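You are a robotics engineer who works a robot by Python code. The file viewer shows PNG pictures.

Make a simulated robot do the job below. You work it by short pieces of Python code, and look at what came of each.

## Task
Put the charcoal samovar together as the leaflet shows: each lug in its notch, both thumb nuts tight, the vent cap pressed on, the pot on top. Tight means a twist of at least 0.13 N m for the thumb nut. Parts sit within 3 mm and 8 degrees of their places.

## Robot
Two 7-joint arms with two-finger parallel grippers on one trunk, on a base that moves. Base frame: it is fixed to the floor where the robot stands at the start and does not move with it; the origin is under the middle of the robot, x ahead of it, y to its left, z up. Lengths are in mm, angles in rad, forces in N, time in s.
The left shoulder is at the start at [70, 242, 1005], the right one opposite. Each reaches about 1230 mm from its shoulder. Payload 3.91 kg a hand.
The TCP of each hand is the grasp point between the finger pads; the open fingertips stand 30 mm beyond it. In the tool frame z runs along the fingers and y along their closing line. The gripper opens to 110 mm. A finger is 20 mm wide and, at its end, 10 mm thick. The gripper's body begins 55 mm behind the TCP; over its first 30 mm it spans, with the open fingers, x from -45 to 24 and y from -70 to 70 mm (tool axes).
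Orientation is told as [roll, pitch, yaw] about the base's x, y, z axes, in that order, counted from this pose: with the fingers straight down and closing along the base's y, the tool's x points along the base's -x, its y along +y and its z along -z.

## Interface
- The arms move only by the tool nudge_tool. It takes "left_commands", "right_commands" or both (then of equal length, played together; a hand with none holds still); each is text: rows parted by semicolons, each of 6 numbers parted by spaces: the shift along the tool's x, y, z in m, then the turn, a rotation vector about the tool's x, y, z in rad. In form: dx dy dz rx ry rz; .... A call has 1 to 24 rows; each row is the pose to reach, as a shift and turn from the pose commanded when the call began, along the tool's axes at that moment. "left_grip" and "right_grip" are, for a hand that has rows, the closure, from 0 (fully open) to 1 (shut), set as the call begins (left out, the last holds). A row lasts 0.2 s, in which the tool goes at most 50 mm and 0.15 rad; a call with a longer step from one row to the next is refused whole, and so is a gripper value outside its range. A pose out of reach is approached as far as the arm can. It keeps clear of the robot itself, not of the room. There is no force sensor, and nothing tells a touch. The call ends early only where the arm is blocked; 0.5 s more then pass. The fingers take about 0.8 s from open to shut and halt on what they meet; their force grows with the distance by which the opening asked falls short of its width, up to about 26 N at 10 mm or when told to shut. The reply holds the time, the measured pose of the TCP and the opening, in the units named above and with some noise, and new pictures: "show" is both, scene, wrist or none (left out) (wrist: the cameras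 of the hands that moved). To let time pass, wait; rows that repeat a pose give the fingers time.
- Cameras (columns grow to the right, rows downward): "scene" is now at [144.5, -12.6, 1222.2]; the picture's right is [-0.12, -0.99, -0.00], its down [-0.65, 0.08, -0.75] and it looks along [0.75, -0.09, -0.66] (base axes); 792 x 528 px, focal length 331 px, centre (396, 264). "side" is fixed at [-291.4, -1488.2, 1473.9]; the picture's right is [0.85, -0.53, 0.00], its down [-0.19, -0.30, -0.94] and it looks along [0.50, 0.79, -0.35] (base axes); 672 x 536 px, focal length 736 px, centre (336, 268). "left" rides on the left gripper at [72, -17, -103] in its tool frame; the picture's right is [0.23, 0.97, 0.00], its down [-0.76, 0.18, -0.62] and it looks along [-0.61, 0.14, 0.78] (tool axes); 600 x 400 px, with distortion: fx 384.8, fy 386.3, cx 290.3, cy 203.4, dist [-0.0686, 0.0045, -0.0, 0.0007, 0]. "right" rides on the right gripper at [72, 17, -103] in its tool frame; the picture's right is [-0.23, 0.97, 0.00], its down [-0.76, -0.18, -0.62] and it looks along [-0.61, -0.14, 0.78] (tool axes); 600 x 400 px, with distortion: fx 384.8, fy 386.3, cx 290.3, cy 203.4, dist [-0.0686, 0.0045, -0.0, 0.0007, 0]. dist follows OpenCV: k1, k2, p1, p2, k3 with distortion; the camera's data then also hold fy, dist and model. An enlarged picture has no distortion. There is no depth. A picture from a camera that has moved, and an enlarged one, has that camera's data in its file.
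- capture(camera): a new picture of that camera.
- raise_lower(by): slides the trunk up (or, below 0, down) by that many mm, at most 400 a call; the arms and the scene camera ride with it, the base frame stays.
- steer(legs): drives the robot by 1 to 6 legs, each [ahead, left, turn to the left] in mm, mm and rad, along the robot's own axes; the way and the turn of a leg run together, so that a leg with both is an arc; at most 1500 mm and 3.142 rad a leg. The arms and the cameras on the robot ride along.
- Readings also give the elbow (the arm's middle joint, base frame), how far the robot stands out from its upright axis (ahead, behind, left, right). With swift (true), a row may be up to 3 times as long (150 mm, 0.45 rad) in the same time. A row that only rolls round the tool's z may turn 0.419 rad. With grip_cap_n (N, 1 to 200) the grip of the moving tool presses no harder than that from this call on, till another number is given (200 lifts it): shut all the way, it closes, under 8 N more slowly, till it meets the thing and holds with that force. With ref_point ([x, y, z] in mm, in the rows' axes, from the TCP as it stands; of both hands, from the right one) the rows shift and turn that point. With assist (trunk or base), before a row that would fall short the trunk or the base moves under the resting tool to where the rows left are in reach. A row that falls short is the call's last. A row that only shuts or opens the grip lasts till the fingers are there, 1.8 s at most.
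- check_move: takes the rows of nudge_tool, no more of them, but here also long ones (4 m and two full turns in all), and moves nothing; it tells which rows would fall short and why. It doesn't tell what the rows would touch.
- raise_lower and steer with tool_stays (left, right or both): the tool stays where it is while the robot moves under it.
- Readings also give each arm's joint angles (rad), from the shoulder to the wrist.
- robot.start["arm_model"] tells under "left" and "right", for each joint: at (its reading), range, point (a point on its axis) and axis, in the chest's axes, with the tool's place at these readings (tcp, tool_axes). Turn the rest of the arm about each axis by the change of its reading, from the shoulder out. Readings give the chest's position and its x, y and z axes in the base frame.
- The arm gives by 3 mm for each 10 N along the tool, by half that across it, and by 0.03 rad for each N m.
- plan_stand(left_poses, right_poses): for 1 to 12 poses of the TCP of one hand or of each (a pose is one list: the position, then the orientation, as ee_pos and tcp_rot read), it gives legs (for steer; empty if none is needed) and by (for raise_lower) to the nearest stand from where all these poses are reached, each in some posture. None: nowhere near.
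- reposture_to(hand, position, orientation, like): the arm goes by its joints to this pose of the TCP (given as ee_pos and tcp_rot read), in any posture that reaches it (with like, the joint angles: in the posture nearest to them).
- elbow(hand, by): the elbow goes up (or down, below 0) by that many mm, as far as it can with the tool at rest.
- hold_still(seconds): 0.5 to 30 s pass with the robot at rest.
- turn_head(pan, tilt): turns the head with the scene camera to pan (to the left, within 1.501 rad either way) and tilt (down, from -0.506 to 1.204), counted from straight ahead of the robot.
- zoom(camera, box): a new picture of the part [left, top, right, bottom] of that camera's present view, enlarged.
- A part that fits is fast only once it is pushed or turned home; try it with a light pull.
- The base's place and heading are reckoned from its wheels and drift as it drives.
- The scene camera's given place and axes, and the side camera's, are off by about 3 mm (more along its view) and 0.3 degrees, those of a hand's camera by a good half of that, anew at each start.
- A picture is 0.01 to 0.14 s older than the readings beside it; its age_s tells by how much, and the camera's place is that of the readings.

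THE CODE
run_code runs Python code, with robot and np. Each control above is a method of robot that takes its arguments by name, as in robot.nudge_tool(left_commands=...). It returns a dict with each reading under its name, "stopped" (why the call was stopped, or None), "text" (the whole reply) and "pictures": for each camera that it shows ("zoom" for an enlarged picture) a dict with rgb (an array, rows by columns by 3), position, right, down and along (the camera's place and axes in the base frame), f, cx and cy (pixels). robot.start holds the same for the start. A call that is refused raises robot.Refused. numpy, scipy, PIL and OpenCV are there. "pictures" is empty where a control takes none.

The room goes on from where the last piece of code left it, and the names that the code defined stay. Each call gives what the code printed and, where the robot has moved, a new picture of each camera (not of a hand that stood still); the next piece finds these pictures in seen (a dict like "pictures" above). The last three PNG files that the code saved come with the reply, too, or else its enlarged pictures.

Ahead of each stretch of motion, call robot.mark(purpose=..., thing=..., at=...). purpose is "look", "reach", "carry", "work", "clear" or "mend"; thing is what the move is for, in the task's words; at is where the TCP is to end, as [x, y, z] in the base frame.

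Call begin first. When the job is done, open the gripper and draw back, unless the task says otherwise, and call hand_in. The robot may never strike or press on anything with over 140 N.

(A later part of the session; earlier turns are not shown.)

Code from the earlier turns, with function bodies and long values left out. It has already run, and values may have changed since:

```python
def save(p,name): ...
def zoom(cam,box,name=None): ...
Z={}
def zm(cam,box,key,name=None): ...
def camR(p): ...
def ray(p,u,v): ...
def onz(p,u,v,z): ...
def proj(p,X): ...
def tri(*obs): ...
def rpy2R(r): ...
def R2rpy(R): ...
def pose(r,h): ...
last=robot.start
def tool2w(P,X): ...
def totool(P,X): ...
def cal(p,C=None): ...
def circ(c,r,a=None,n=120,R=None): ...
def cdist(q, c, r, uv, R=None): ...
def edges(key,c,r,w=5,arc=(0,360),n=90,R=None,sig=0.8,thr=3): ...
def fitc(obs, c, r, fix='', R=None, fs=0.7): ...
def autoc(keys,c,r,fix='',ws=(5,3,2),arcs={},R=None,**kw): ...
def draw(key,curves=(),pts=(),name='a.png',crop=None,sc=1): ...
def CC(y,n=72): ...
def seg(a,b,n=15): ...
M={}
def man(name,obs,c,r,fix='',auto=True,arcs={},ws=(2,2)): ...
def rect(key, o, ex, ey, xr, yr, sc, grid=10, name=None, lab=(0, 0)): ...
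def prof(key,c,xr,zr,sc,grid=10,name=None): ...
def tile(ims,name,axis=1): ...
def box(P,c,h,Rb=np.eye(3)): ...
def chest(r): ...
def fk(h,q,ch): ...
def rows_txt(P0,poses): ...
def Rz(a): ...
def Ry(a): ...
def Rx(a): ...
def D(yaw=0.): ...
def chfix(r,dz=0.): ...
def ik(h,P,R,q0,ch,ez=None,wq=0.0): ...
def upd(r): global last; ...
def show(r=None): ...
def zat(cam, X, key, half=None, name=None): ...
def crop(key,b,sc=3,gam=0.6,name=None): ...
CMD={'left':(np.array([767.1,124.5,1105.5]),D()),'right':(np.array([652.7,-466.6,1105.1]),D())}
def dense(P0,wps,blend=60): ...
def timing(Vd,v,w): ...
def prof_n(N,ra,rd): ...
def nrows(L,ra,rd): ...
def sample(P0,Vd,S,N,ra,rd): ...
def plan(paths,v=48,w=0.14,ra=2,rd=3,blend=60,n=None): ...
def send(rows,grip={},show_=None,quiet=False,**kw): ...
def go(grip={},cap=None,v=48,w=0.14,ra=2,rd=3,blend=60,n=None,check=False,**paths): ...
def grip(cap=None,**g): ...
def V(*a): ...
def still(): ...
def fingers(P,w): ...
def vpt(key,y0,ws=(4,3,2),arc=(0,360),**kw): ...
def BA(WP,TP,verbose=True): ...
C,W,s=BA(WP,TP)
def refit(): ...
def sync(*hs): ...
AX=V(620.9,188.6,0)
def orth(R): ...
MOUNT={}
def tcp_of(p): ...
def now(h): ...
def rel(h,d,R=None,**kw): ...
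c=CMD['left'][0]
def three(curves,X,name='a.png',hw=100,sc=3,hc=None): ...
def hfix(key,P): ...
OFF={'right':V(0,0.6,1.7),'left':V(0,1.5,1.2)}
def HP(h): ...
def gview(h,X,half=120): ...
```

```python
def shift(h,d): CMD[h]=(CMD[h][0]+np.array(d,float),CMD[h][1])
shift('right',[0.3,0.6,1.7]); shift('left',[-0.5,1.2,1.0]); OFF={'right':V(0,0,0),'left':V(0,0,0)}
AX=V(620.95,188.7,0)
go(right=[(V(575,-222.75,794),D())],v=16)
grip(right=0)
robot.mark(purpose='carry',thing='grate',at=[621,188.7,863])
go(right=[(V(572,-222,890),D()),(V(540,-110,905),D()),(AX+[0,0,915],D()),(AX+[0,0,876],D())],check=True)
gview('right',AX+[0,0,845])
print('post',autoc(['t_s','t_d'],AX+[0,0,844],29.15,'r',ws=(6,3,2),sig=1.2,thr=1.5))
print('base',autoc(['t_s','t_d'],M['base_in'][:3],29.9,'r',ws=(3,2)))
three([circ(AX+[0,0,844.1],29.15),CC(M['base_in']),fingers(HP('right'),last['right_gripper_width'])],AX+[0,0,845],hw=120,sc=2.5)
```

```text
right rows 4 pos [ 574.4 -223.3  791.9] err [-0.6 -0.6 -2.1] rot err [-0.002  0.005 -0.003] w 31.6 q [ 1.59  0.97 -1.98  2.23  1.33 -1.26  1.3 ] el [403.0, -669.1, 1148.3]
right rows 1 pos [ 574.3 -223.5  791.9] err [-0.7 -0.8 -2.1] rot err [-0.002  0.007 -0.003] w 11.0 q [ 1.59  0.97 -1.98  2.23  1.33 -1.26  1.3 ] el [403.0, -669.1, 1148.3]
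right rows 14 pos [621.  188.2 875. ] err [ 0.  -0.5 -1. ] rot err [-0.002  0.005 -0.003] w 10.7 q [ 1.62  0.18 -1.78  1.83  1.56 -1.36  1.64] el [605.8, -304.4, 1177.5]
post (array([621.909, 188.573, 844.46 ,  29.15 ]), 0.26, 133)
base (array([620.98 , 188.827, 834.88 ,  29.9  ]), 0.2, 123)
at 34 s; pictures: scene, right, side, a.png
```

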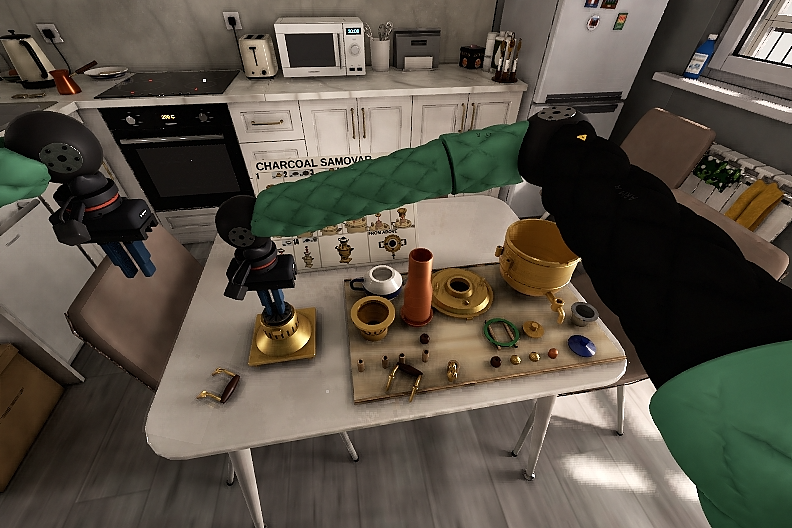

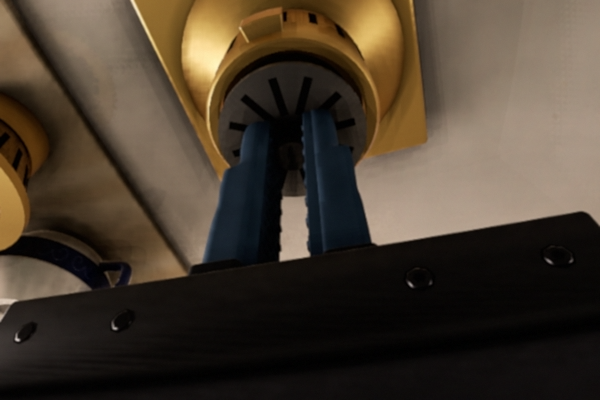

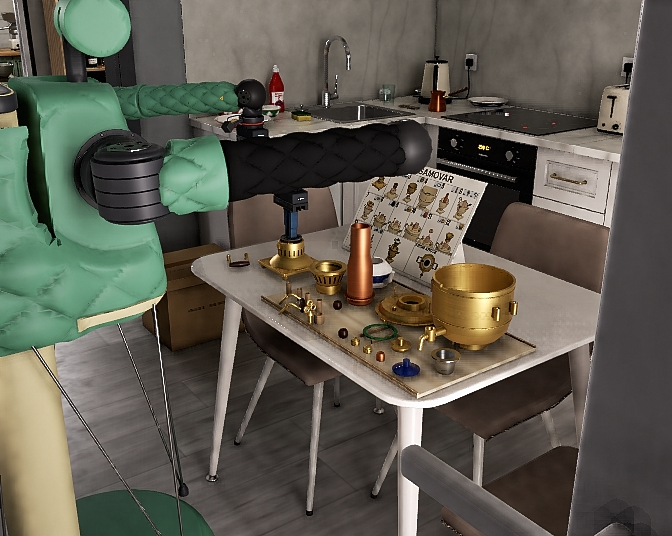

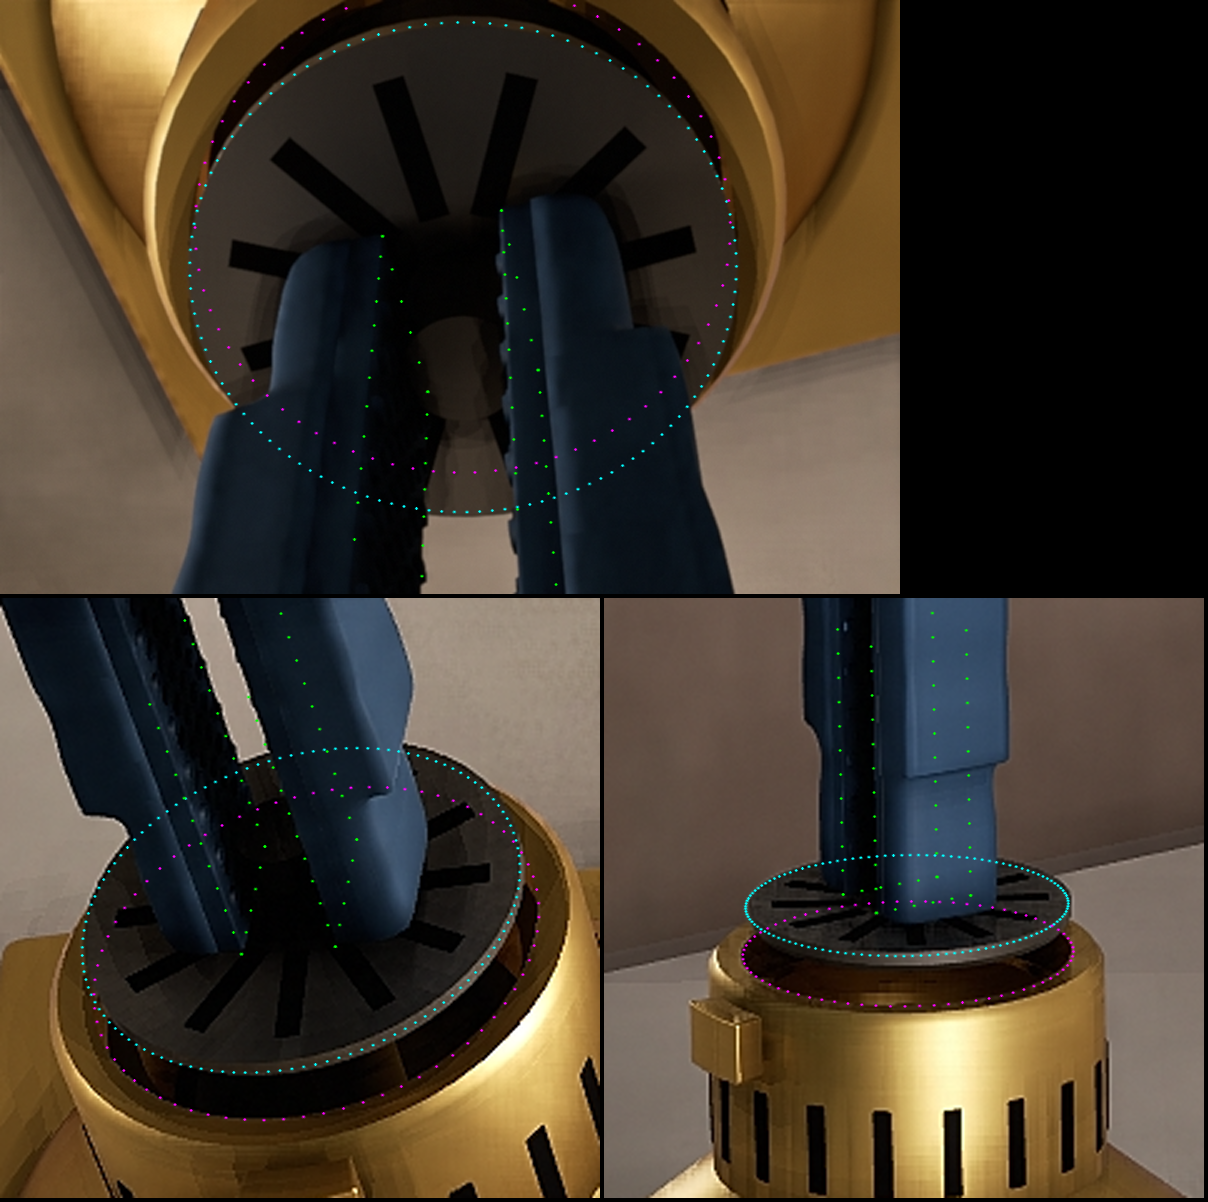

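```python
def down(h,dxy,dz,z1=2,v=6,**kw):
    c,R=CMD[h]; a=c+[dxy[0],dxy[1],-z1]
    return go(**{h:[(a,R,1),(c+[dxy[0],dxy[1],-dz],R)]},v=v,**kw)
down('right',[-0.9,0.2],14)
gview('right',AX+[0,0,835])
print('grate',autoc(['t_s','t_d'],AX+[0,0,831],29.15,'r',ws=(3,2),sig=1.2,thr=1.5))
print('base',autoc(['t_s','t_d'],M['base_in'][:3],29.9,'r',ws=(3,2)))
three([circ(AX+[0,0,830.9],29.15),CC(M['base_in']),fingers(HP('right'),last['right_gripper_width'])],AX+[0,0,835],hw=120,sc=2.5)
```

```text
right rows 5 pos [620.  188.5 859.9] err [-0.1 -0.4 -2.1] rot err [-0.002  0.007 -0.003] w 10.7 q [ 1.61  0.18 -1.8   1.82  1.55 -1.34  1.65] el [608.3, -303.0, 1172.2]
grate (array([621.293, 189.085, 829.953,  29.15 ]), 0.36, 71)
base (array([621.03 , 188.736, 834.946,  29.9  ]), 0.23, 137)
at 35 s; pictures: scene, right, side, a.png
```

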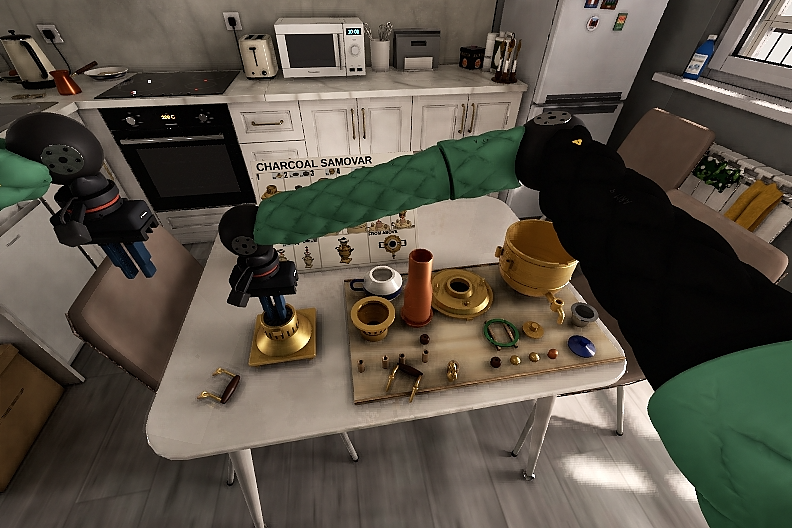

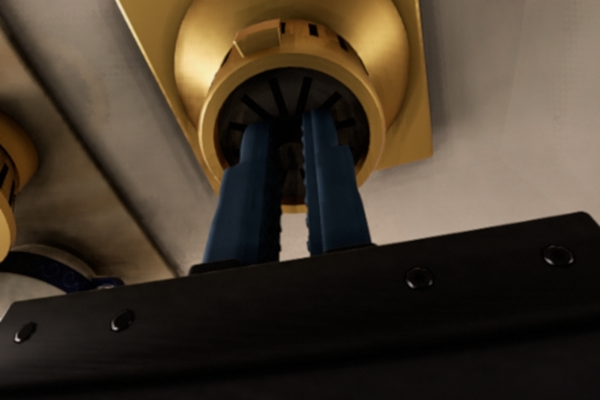

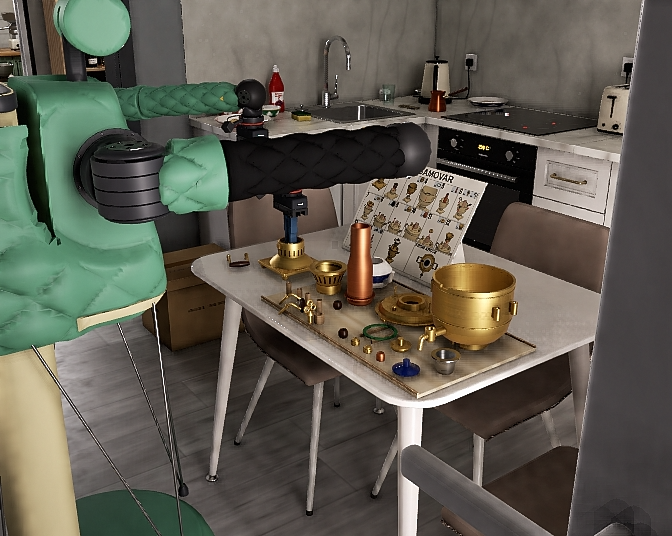

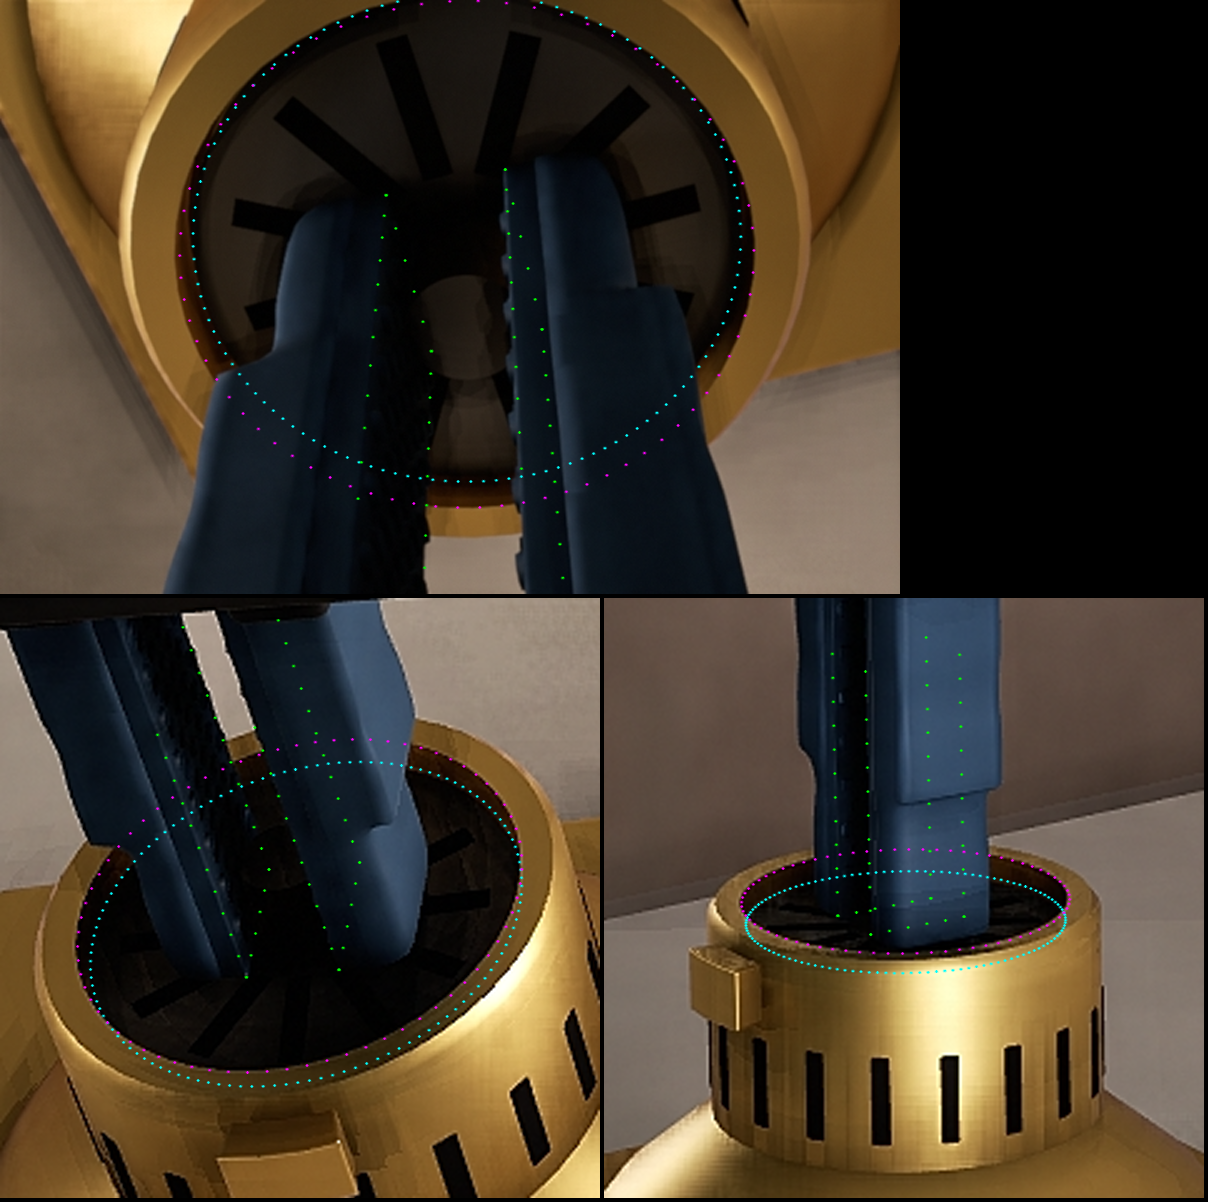

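```python
def T(*obs): return tri(*[(cal(Z[k]),u,v) for k,u,v in obs])
a=T(('base_s2',345.5,316.5),('base_s',289,236.5),('base_d',250,189)); b=T(('base_s2',394.5,309),('base_s',346.5,229),('base_d',269.5,196)); print(a,b)
m=(a[0]+b[0])/2; print('lug yaw',np.degrees(np.arctan2(AX[1]-m[1],AX[0]-m[0])))
a=onz(cal(Z['base_s']),150,485,765); b=onz(cal(Z['base_s']),585,430,765); print('edge',np.degrees(np.arctan2(b[0]-a[0],a[1]-b[1])))
a=onz(cal(Z['base_s']),612,135,772); b=onz(cal(Z['base_s']),601,410,772); print('edge',np.degrees(np.arctan2(a[1]-b[1],a[0]-b[0])))
ts,m,n=autoc(['C_s','C_d','B_s2'],W['tap'],11,ws=(5,3,2)); print('tap',ts,m)
B0=M['body_out']; print('body yaw',np.degrees(np.arctan2(B0[1]-ts[1],B0[0]-ts[0])),np.linalg.norm(B0[:2]-ts[:2]))
print('sock',np.degrees(np.arctan2(W['skRF'][0]-W['skLF'][0],W['skLF'][1]-W['skRF'][1])))
def plan2(paths,delay={},early={},v=48,w=0.14,ra=2,rd=3,blend=60,n=None):
    T_={}
    for h,wps in paths.items():
        Vd=dense(CMD[h],wps,blend); T_[h]=(Vd,timing(Vd,v,w))
    N=max(nrows(S[-1],ra,rd)+delay.get(h,0)+early.get(h,0) for h,(_,S) in T_.items()); N=max(N,n or 1)
    out={}
    for h,(Vd,S) in T_.items():
        d=delay.get(h,0); e=early.get(h,0); r=sample(CMD[h],Vd,S,N-d-e,ra,rd); out[h]=[CMD[h]]*d+r+[r[-1]]*e
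    return out
def chk(rows,c=None):
    c=c or CMD
    return robot.check_move(**{h+'_commands':rows_txt(c[h],rows[h]) for h in rows})['text']
psi=np.radians(3.6); ey=Rz(psi)@V(0,1,0); BC=V(B0[0],B0[1],0)
GL=BC+83*ey; GR=BC-83*ey
rows=plan2({'right':[(CMD['right'][0]*[1,1,0]+[0,0,1005],D()),(GR+[0,0,1005],D(psi)),(GR+[0,0,950],D(psi))],'left':[(GL+[0,0,1005],D(psi)),(GL+[0,0,950],D(psi))]},delay={'left':3})
print(len(rows['left']),[round(np.linalg.norm((a[0]-b[0])[:2])) for a,b in zip(rows['left'],rows['right'])])
print(chk(rows))
ext={h:[rows[h][i] for i in (3,8,12,-1)]+[(G+[0,0,893],D(psi)),(G+[0,0,1110],D(psi)),((G-BC)+(BC+AX)/2+[0,0,1110],D(psi)),(G-BC+AX+[0,0,1110],D(psi)),(G-BC+AX+[0,0,950],D(psi))] for h,G in(('left',GL),('right',GR))}
print(chk(ext))
```

```text
(array([579.389, 193.754, 831.379]), [0.1, 0.15, 0.17]) (array([580.408, 177.786, 832.15 ]), [0.25, 0.42, 0.66])
lug yaw 4.082956338984555
edge 3.575342648684518
edge 4.287822165441419
tap [ 607.136 -427.198  822.011   10.757] 0.52
body yaw 3.5392864325946203 117.39826792884753
sock 3.8044333407801854
22 [193, 193, 193, 197, 199, 197, 195, 193, 191, 188, 186, 184, 182, 180, 178, 176, 173, 171, 169, 167, 166, 166]
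every row is in reach
every row is in reach
at 35 s; pictures: scene, side
```

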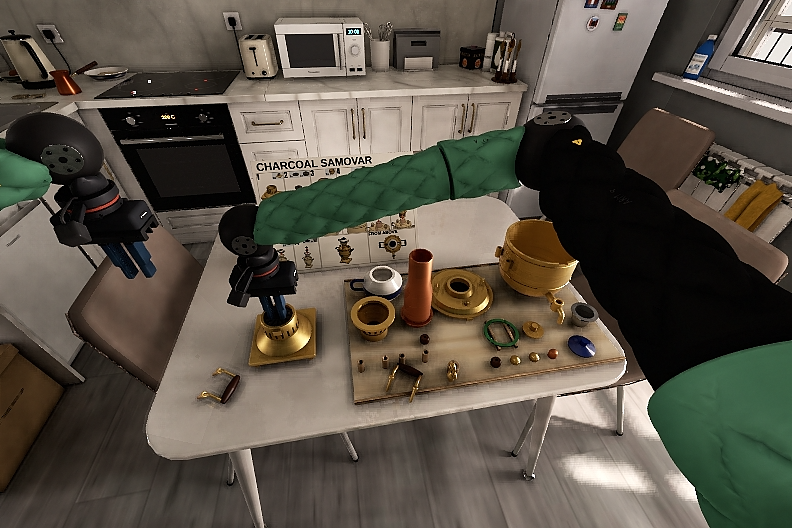

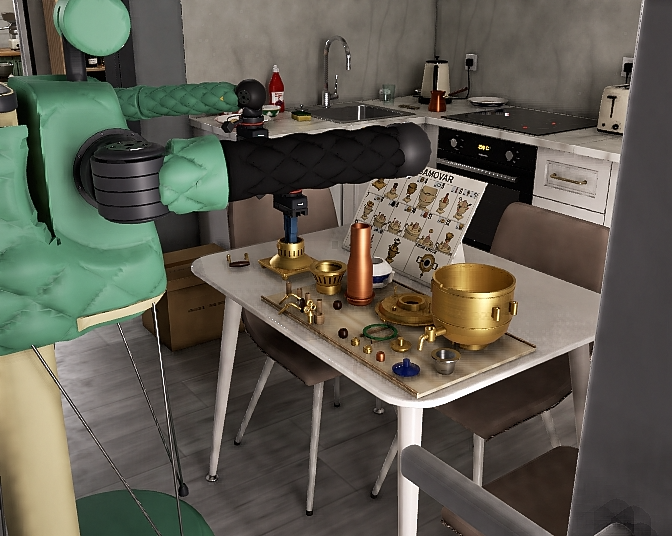

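```python
psi=np.radians(3.8); ex=Rz(psi)@V(1,0,0); ey=Rz(psi)@V(0,1,0)
GL=BC+83*ey; GR=BC-83*ey
robot.mark(purpose='clear',thing='grate',at=[620,189,1000])
grip(right=26)
robot.mark(purpose='reach',thing='body',at=list(GR+[0,0,893]))
rows=plan2({'right':[(CMD['right'][0]*[1,1,0]+[0,0,1010],D()),(GR+[0,0,1010],D(psi)),(GR+[0,0,946],D(psi))],'left':[(GL+[0,0,1010],D(psi)),(GL+[0,0,946],D(psi))]},delay={'left':3})
send(rows,{'left':26})
zat('scene',AX+[0,0,835],'g_s');zat('side',AX+[0,0,835],'g_d')
print('grate post',autoc(['g_s','g_d'],AX+[0,0,844.5],6,'r',ws=(4,3,2)))
for h,G,nm in(('left',GL,'a.png'),('right',GR,'b.png')):
    gview(h,G+[0,0,915],150)
    print(h,autoc(['h'],B0[:3],B0[3],'zr',ws=(12,5,3),n=300,sig=1.2),B0)
    three([CC(B0,200),fingers(HP(h),last[h+'_gripper_width'])],G+[0,0,915],name=nm)
```

```text
right rows 1 pos [619.7 188.7 860.3] err [-0.4 -0.2 -1.7] rot err [-0.003 -0.004 -0.004] w 25.9 q [ 1.61  0.18 -1.81  1.82  1.54 -1.34  1.65] el [611.3, -303.5, 1172.1]
right rows 22 pos [ 731.3 -502.7  946. ] err [1.5 0.1 0. ] rot err [ 0.005  0.    -0.004] w 25.9 q [ 1.76  1.23 -1.82  1.82  1.61 -1.48  0.52] el [283.2, -740.4, 1185.3]
left rows 22 pos [ 717.9 -336.8  946.3] err [-0.9  0.3  0.3] rot err [ 0.001 -0.006 -0.   ] w 25.5 q [ 1.52 -0.09 -1.52  1.36 -1.65  1.6  -1.64] el [605.4, 159.9, 1127.3]
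grate post (array([621.024, 188.857, 844.442,   6.   ]), 0.01, 87)
left (array([ 723.874, -421.142,  908.209,   86.29 ]), 0.25, 46) [ 724.311 -419.951  908.209   86.29 ]
right (array([ 721.441, -421.22 ,  908.209,   86.29 ]), 0.22, 50) [ 724.311 -419.951  908.209   86.29 ]
at 41 s; pictures: scene, right, left, side, a.png, b.png
```

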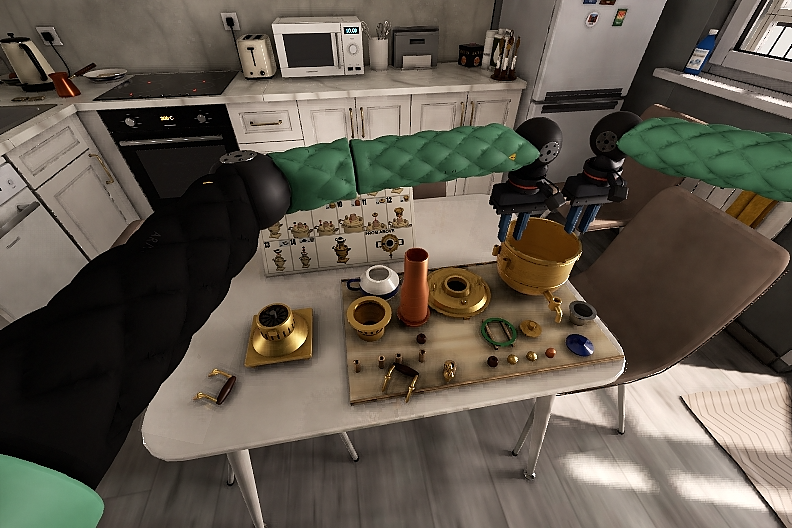

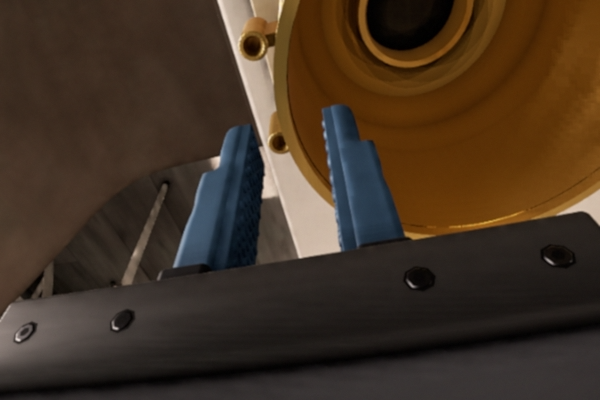

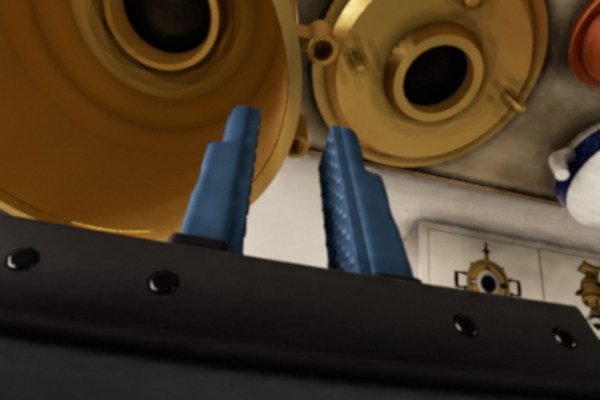

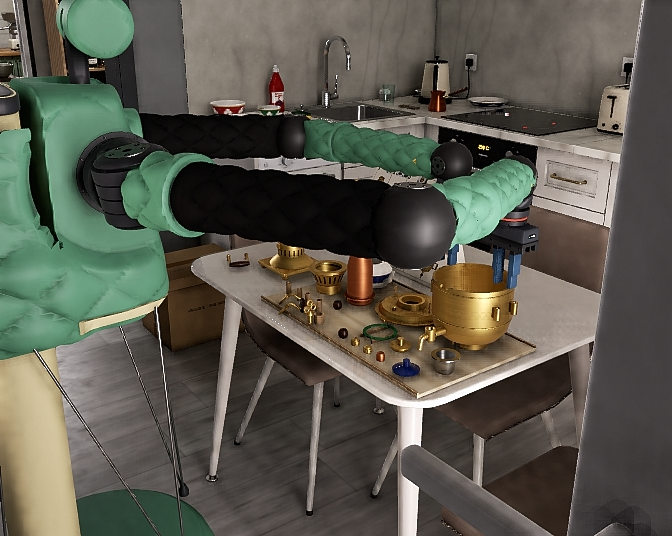

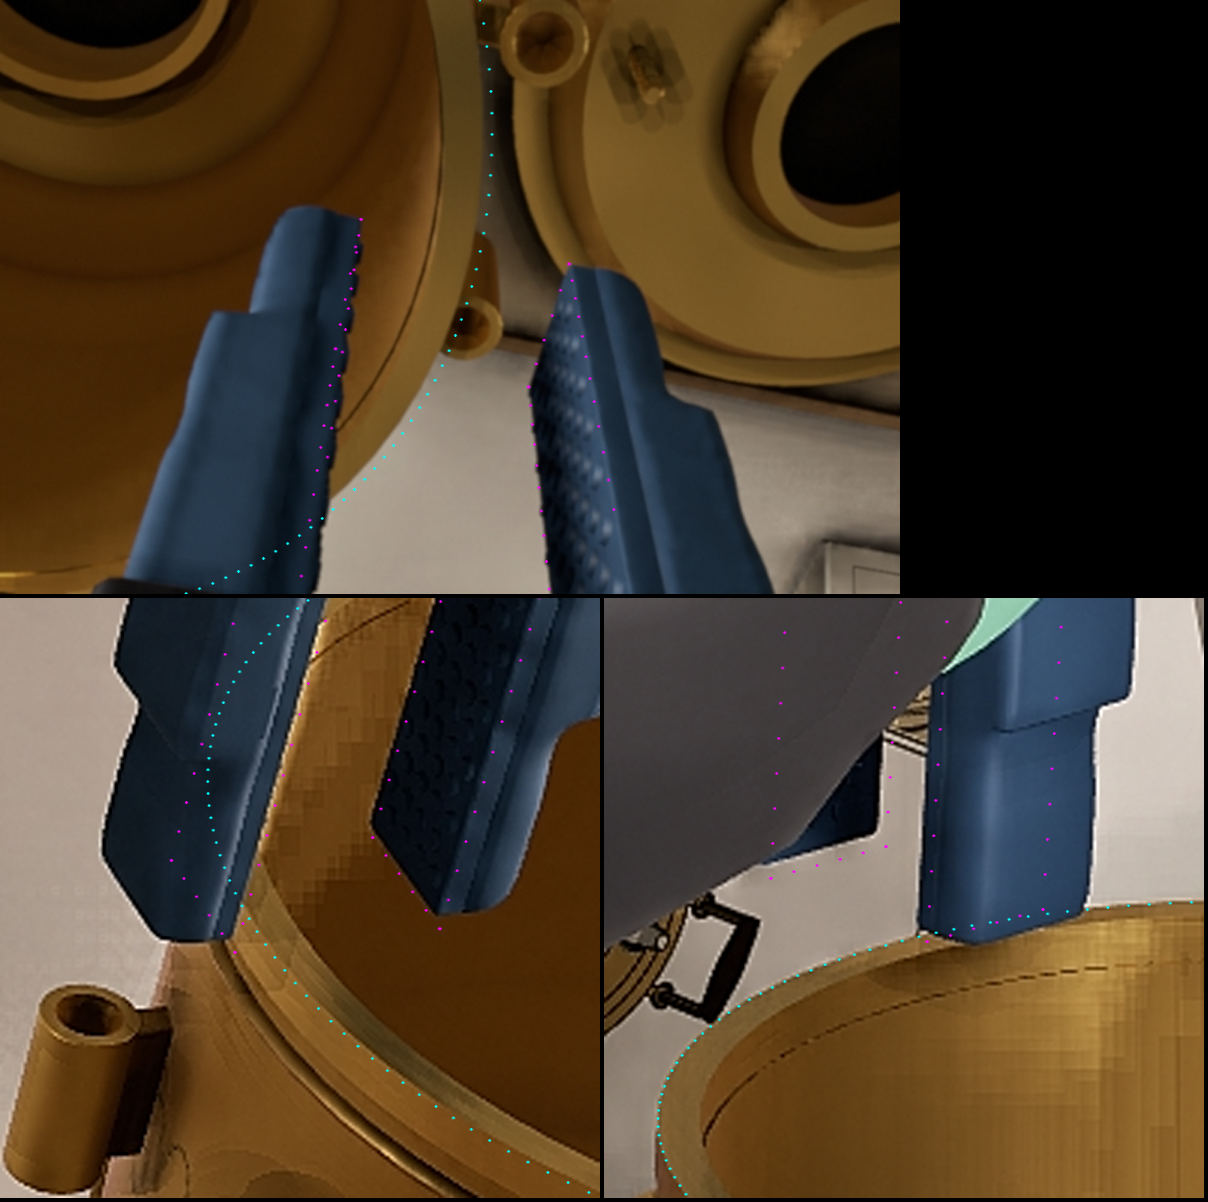

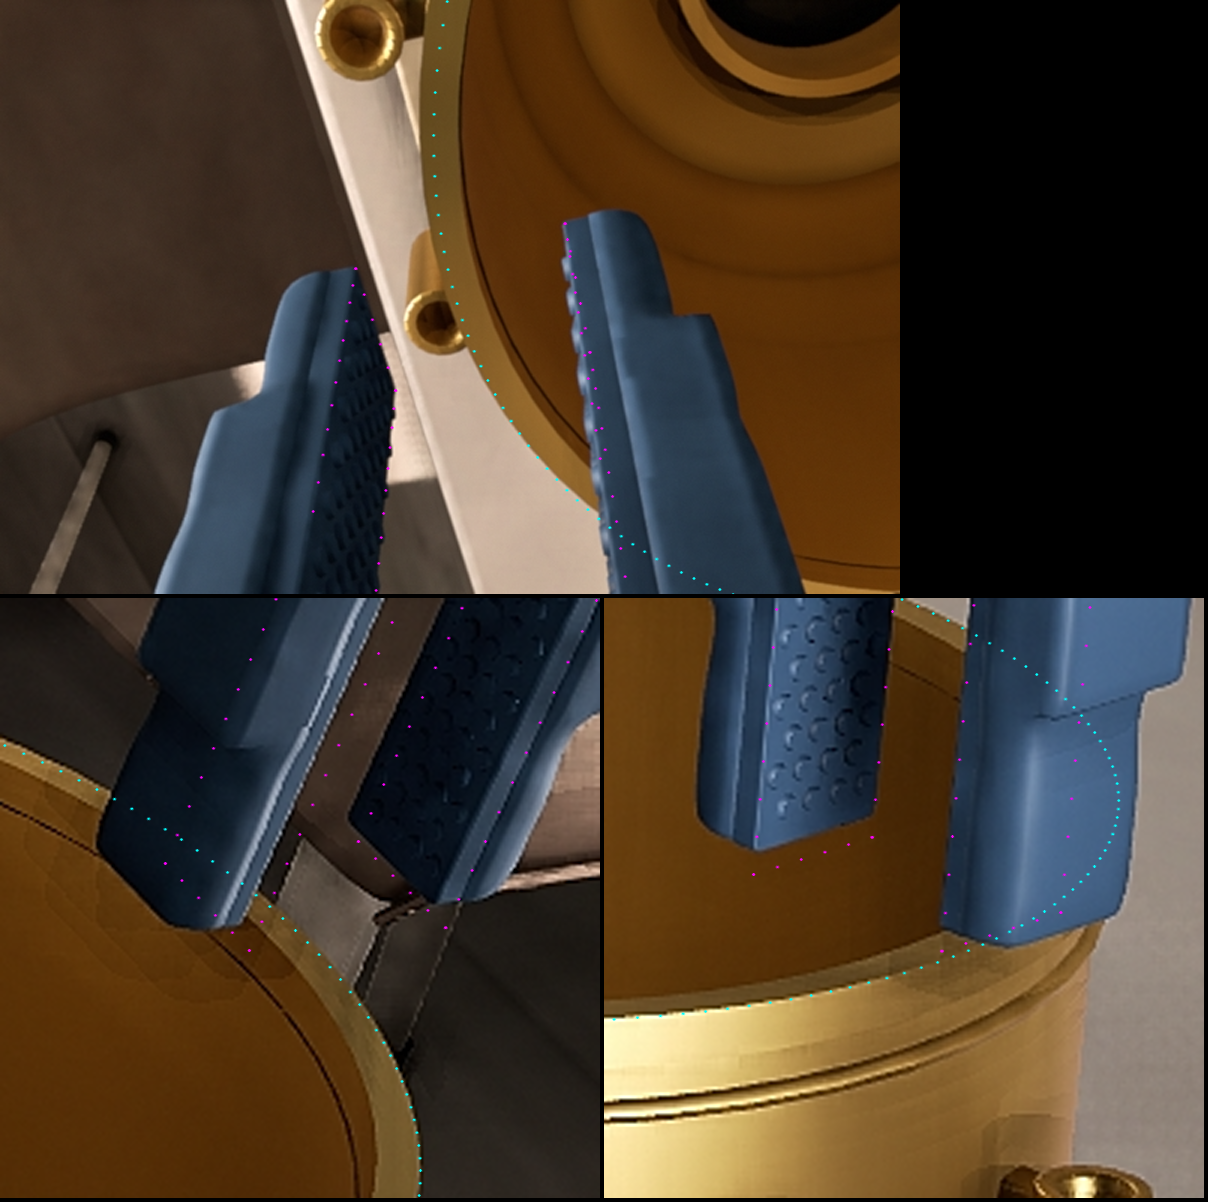

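```python
shift('left',[-0.3,1.1,1.4]); shift('right',[1.4,1.2,2.2])
go(left=[(GL+[0,0,893],D(psi))],right=[(GR+[0,0,893],D(psi))],v=22)
grip(left=0,right=0)
zat('scene',BC+[0,0,870],'t_s',80);zat('side',BC+[0,0,850],'t_d',70)
print(autoc(['t_s','t_d'],B0[:3],B0[3],'r',ws=(3,2),n=200),B0)
draw('t_s',[CC(B0)],name='a.png');
```

```text
left rows 5 pos [ 717.4 -338.   889. ] err [-1.4 -0.9 -4. ] rot err [ 0.001 -0.004 -0.   ] w 25.5 q [ 1.47 -0.09 -1.57  1.35 -1.69  1.55 -1.64] el [602.9, 156.6, 1101.5]
right rows 5 pos [ 726.8 -504.5  889.4] err [-3.  -1.7 -3.6] rot err [ 0.007  0.    -0.004] w 25.9 q [ 1.68  1.23 -1.83  1.82  1.56 -1.4   0.52] el [283.3, -739.0, 1173.5]
left rows 1 pos [ 717.2 -337.9  890.9] err [-1.6 -0.8 -2.1] rot err [-0.004 -0.003  0.005] w 6.4 q [ 1.47 -0.09 -1.57  1.35 -1.69  1.55 -1.64] el [602.9, 156.6, 1101.5]
right rows 1 pos [ 727.7 -502.6  889.2] err [-2.1  0.2 -3.8] rot err [ 0.009  0.003 -0.006] w 6.8 q [ 1.68  1.23 -1.82  1.82  1.56 -1.4   0.52] el [287.3, -741.9, 1169.9]
(array([ 724.153, -419.532,  908.145,   86.29 ]), 0.25, 198) [ 724.311 -419.951  908.209   86.29 ]
at 44 s; pictures: scene, right, left, side, a.png
```

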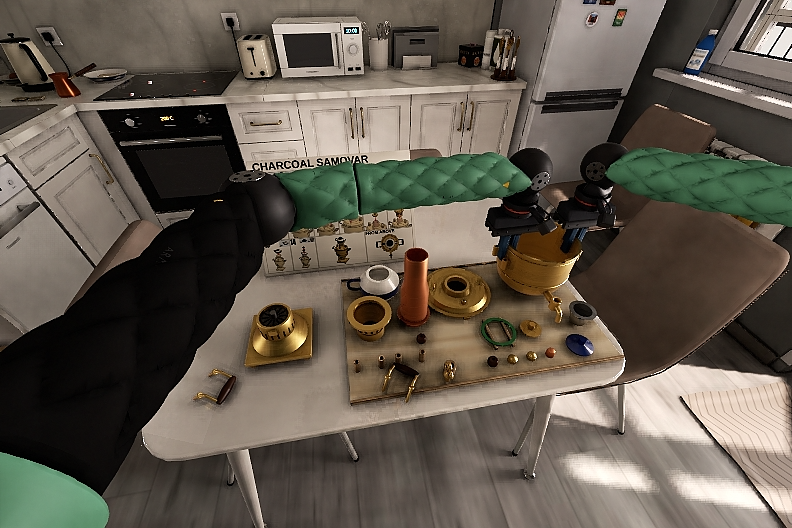

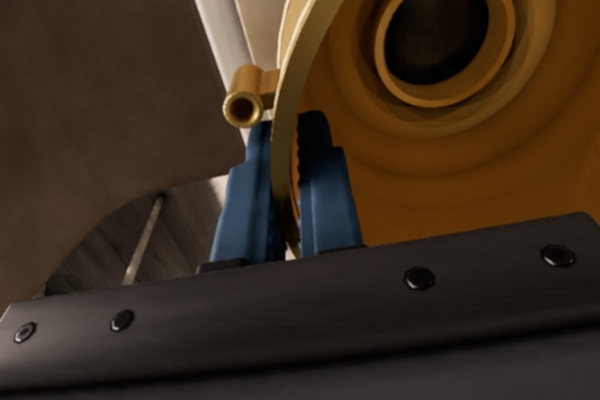

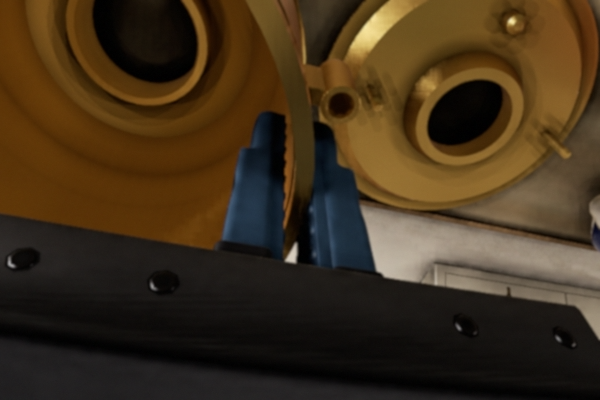

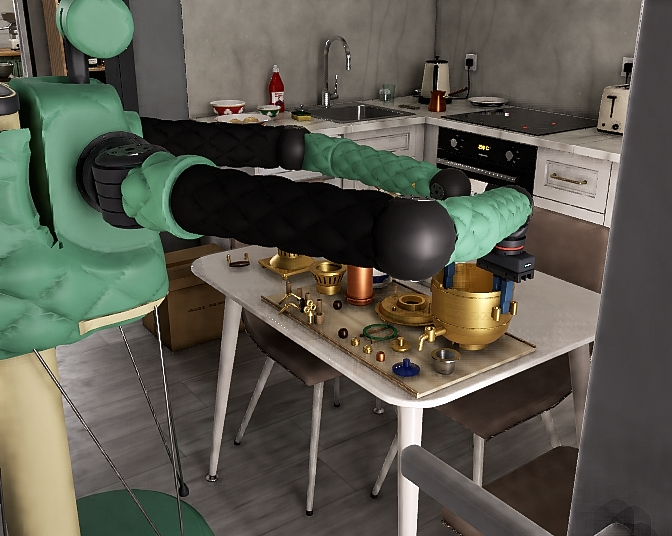

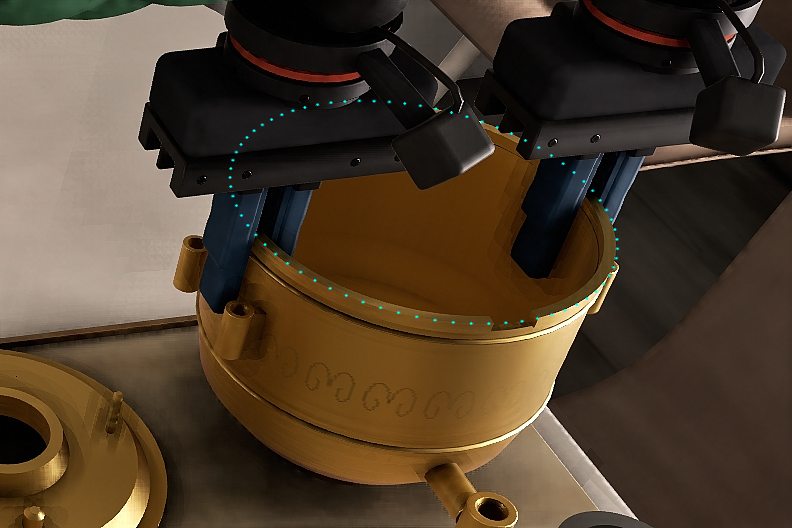

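```python
dB=AX-V(724.2,-419.6,0)
def both(ds,**kw):
    return {h:[(CMD[h][0]+np.array(d[:3],float),CMD[h][1])+tuple(d[3:]) for d in ds] for h in('left','right')}
rows=plan2(both([(0,0,120),(-25,150,218),(-82,480,218),(dB[0],dB[1],170),(dB[0],dB[1],86)]),v=46,ra=3,rd=3.5,blend=70)
print(len(rows['left'])); print(np.array([r[0]-CMD['left'][0] for r in rows['left']]).round(0).tolist())
assert len(rows['left'])<=24
robot.mark(purpose='carry',thing='body',at=list(AX-83*ey+[0,0,955]))
send(rows)
zat('scene',AX+[0,0,930],'t_s',95);zat('side',AX+[0,0,900],'t_d',62)
g=np.r_[AX[:2],994,86.29]
print(autoc(['t_s','t_d'],g[:3],g[3],'r',ws=(8,4,2),n=200))
draw('t_s',[CC(g),CC(M['base_in'])],name='a.png',sc=1.5);draw('t_d',[CC(g),CC(M['base_in']),circ(AX+[0,0,844],42)],name='b.png',sc=1.5);
```

```text
21
[[0.0, 0.0, 11.0], [0.0, 0.0, 37.0], [-0.0, 2.0, 78.0], [-3.0, 19.0, 120.0], [-8.0, 50.0, 152.0], [-15.0, 88.0, 177.0], [-21.0, 127.0, 199.0], [-29.0, 170.0, 213.0], [-36.0, 215.0, 218.0], [-44.0, 260.0, 218.0], [-52.0, 305.0, 218.0], [-60.0, 350.0, 218.0], [-67.0, 395.0, 218.0], [-75.0, 440.0, 217.0], [-83.0, 485.0, 211.0], [-90.0, 528.0, 200.0], [-97.0, 569.0, 181.0], [-102.0, 599.0, 147.0], [-103.0, 608.0, 115.0], [-103.0, 608.0, 94.0], [-103.0, 608.0, 86.0]]
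left rows 21 pos [613.4 272.5 974.4] err [-2.2  1.3 -4.6] rot err [-0.007 -0.004  0.008] w 6.4 q [ 1.49  1.08 -1.44  2.22 -1.58  1.63 -1.94] el [354.6, 704.3, 1137.7]
right rows 21 pos [623.9 107.8 974.4] err [-2.7  2.3 -4.6] rot err [ 0.005  0.008 -0.002] w 6.8 q [ 1.75  0.35 -1.74  1.96  1.69 -1.41  1.52] el [583.3, -391.5, 1241.4]
(array([621.486, 190.694, 992.878,  86.29 ]), 0.43, 182)
at 49 s; pictures: scene, right, left, side, a.png, b.png
```

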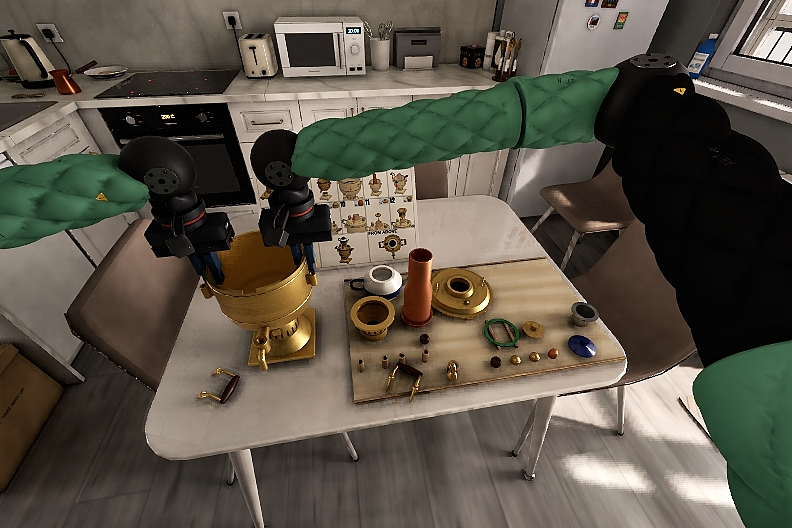

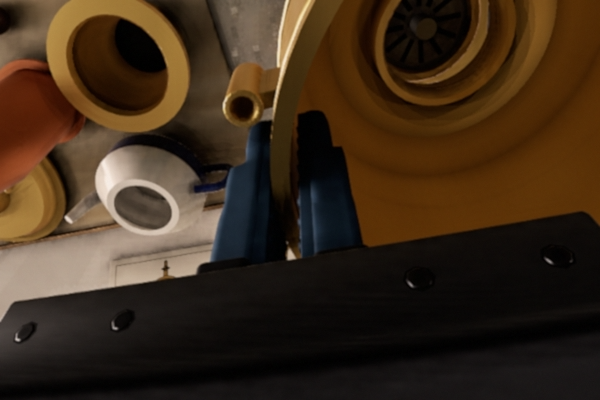

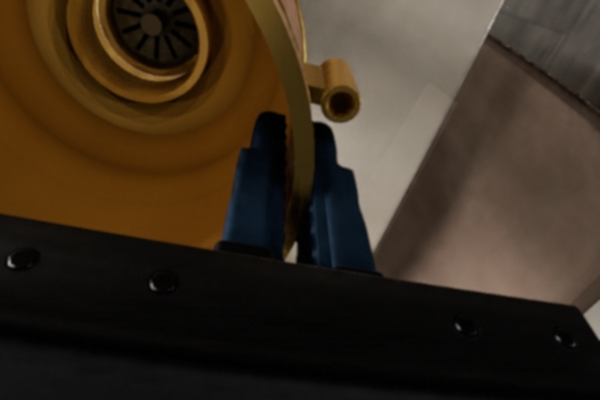

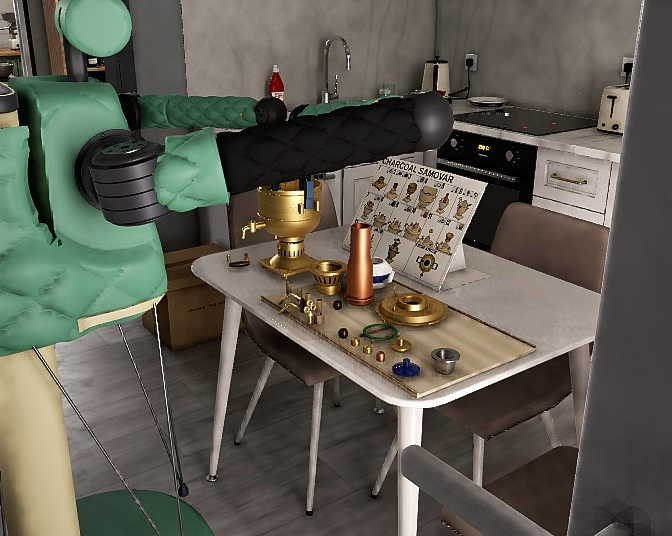

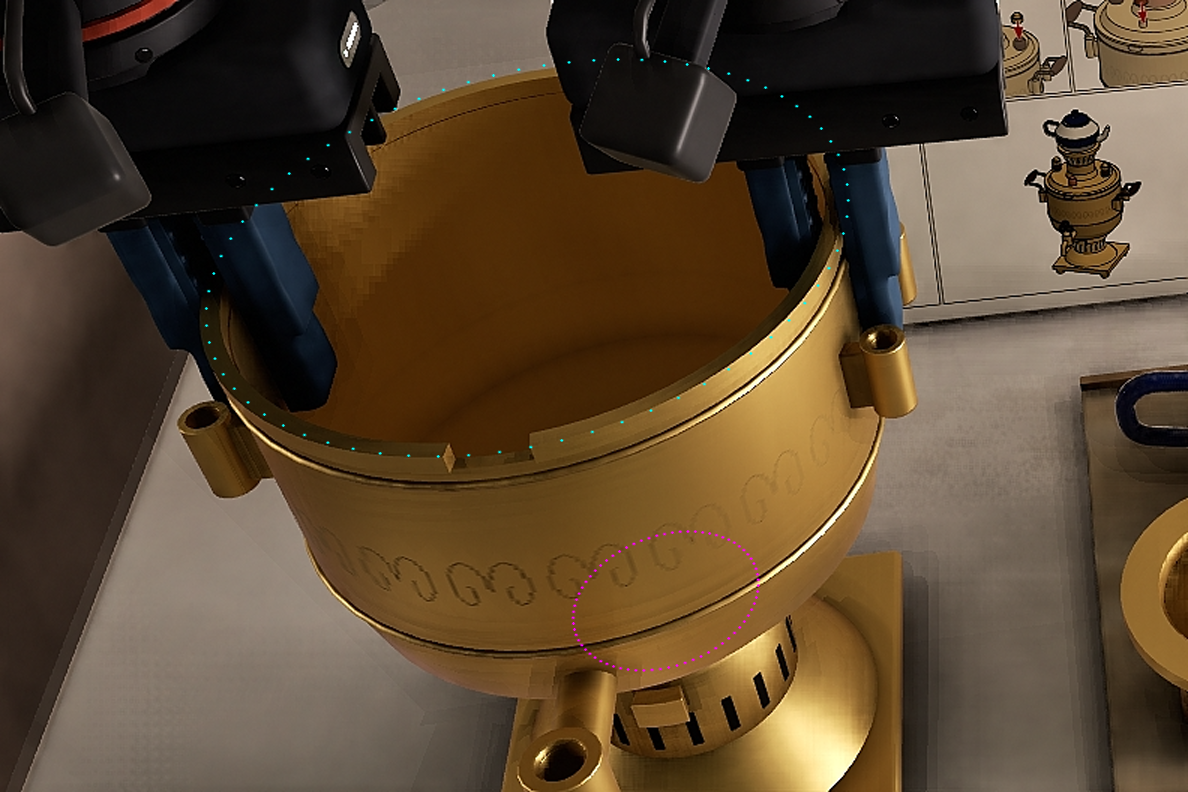

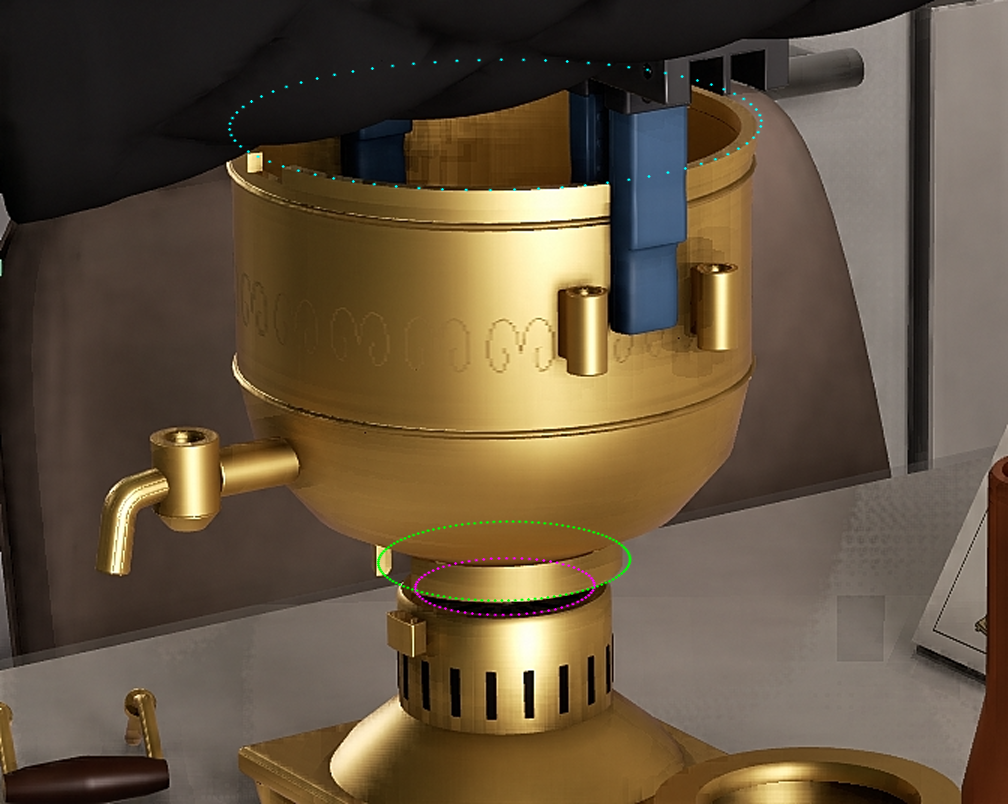

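```python
Pb0=(V(724.3,-420.0,908.2),Rz(psi))
def loc(y): return np.r_[totool(Pb0,y[:3])[0],y[3]]
print('rim in',loc(autoc(['body_s','body_d','body_s2'],B0[:3],80,ws=(3,2,1.5))[0]))
tp,m,n=autoc(['C_s','C_d','B_s2','body_s2'],ts[:3],11,ws=(3,2,1.5)); print('tap',loc(tp),m)
for nm,keys,c in(('LF',['body_s','body_s2'],W['skLF']),('RF',['body_d'],W['skRF'])):
    y,m,n=autoc(keys,c,6.5,'' if len(keys)>1 else 'z',ws=(3,2,1.5)); print(nm,loc(y),m)
y,m,n=autoc(['body_s','body_s2'],tool2w(Pb0,[27,93,-30.5])[0],6.5,ws=(4,2,1.5)); print('LB',loc(y),m)
q=cal(Z['body_d']); d=Pb0[0]-q['position']; a0=np.degrees(np.arctan2(-d[1],-d[0]))
y,m,n=autoc(['body_d'],[724.3,-420,758.2],41.5,'xy',ws=(4,3,2),arcs={'body_d':(a0-25,a0+65)}); print('skirt',loc(y),m,n)
zat('side',AX+[0,0,850],'t_d2'); zat('scene',AX+[-70,0,880],'t_s2')
zat('left',AX+[0,0,850],'hl',110);hfix('hl',HP('left'));zat('right',AX+[0,0,850],'hr',110);hfix('hr',HP('right'))
tile([crop('t_d2',[200,200,460,360],4,0.8),crop('body_d',[200,400,460,500],4,0.8)],'a.png',0)
tile([np.asarray(Z['hl']['rgb']),np.asarray(Z['hr']['rgb'])],'b.png');
```

```text
rim in [ 0.18  -0.061 -0.039 81.255]
tap [-117.328    0.592  -86.148   10.723] 0.53
LF [-24.049  92.373 -31.298   6.605] 0.23
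RF [-26.249 -92.181 -30.902   5.475] 0.25
LB [ 26.619  91.828 -31.981   6.581] 0.21
skirt [   0.       0.    -149.529   42.257] 0.01 90
at 49 s; pictures: a.png, b.png
```

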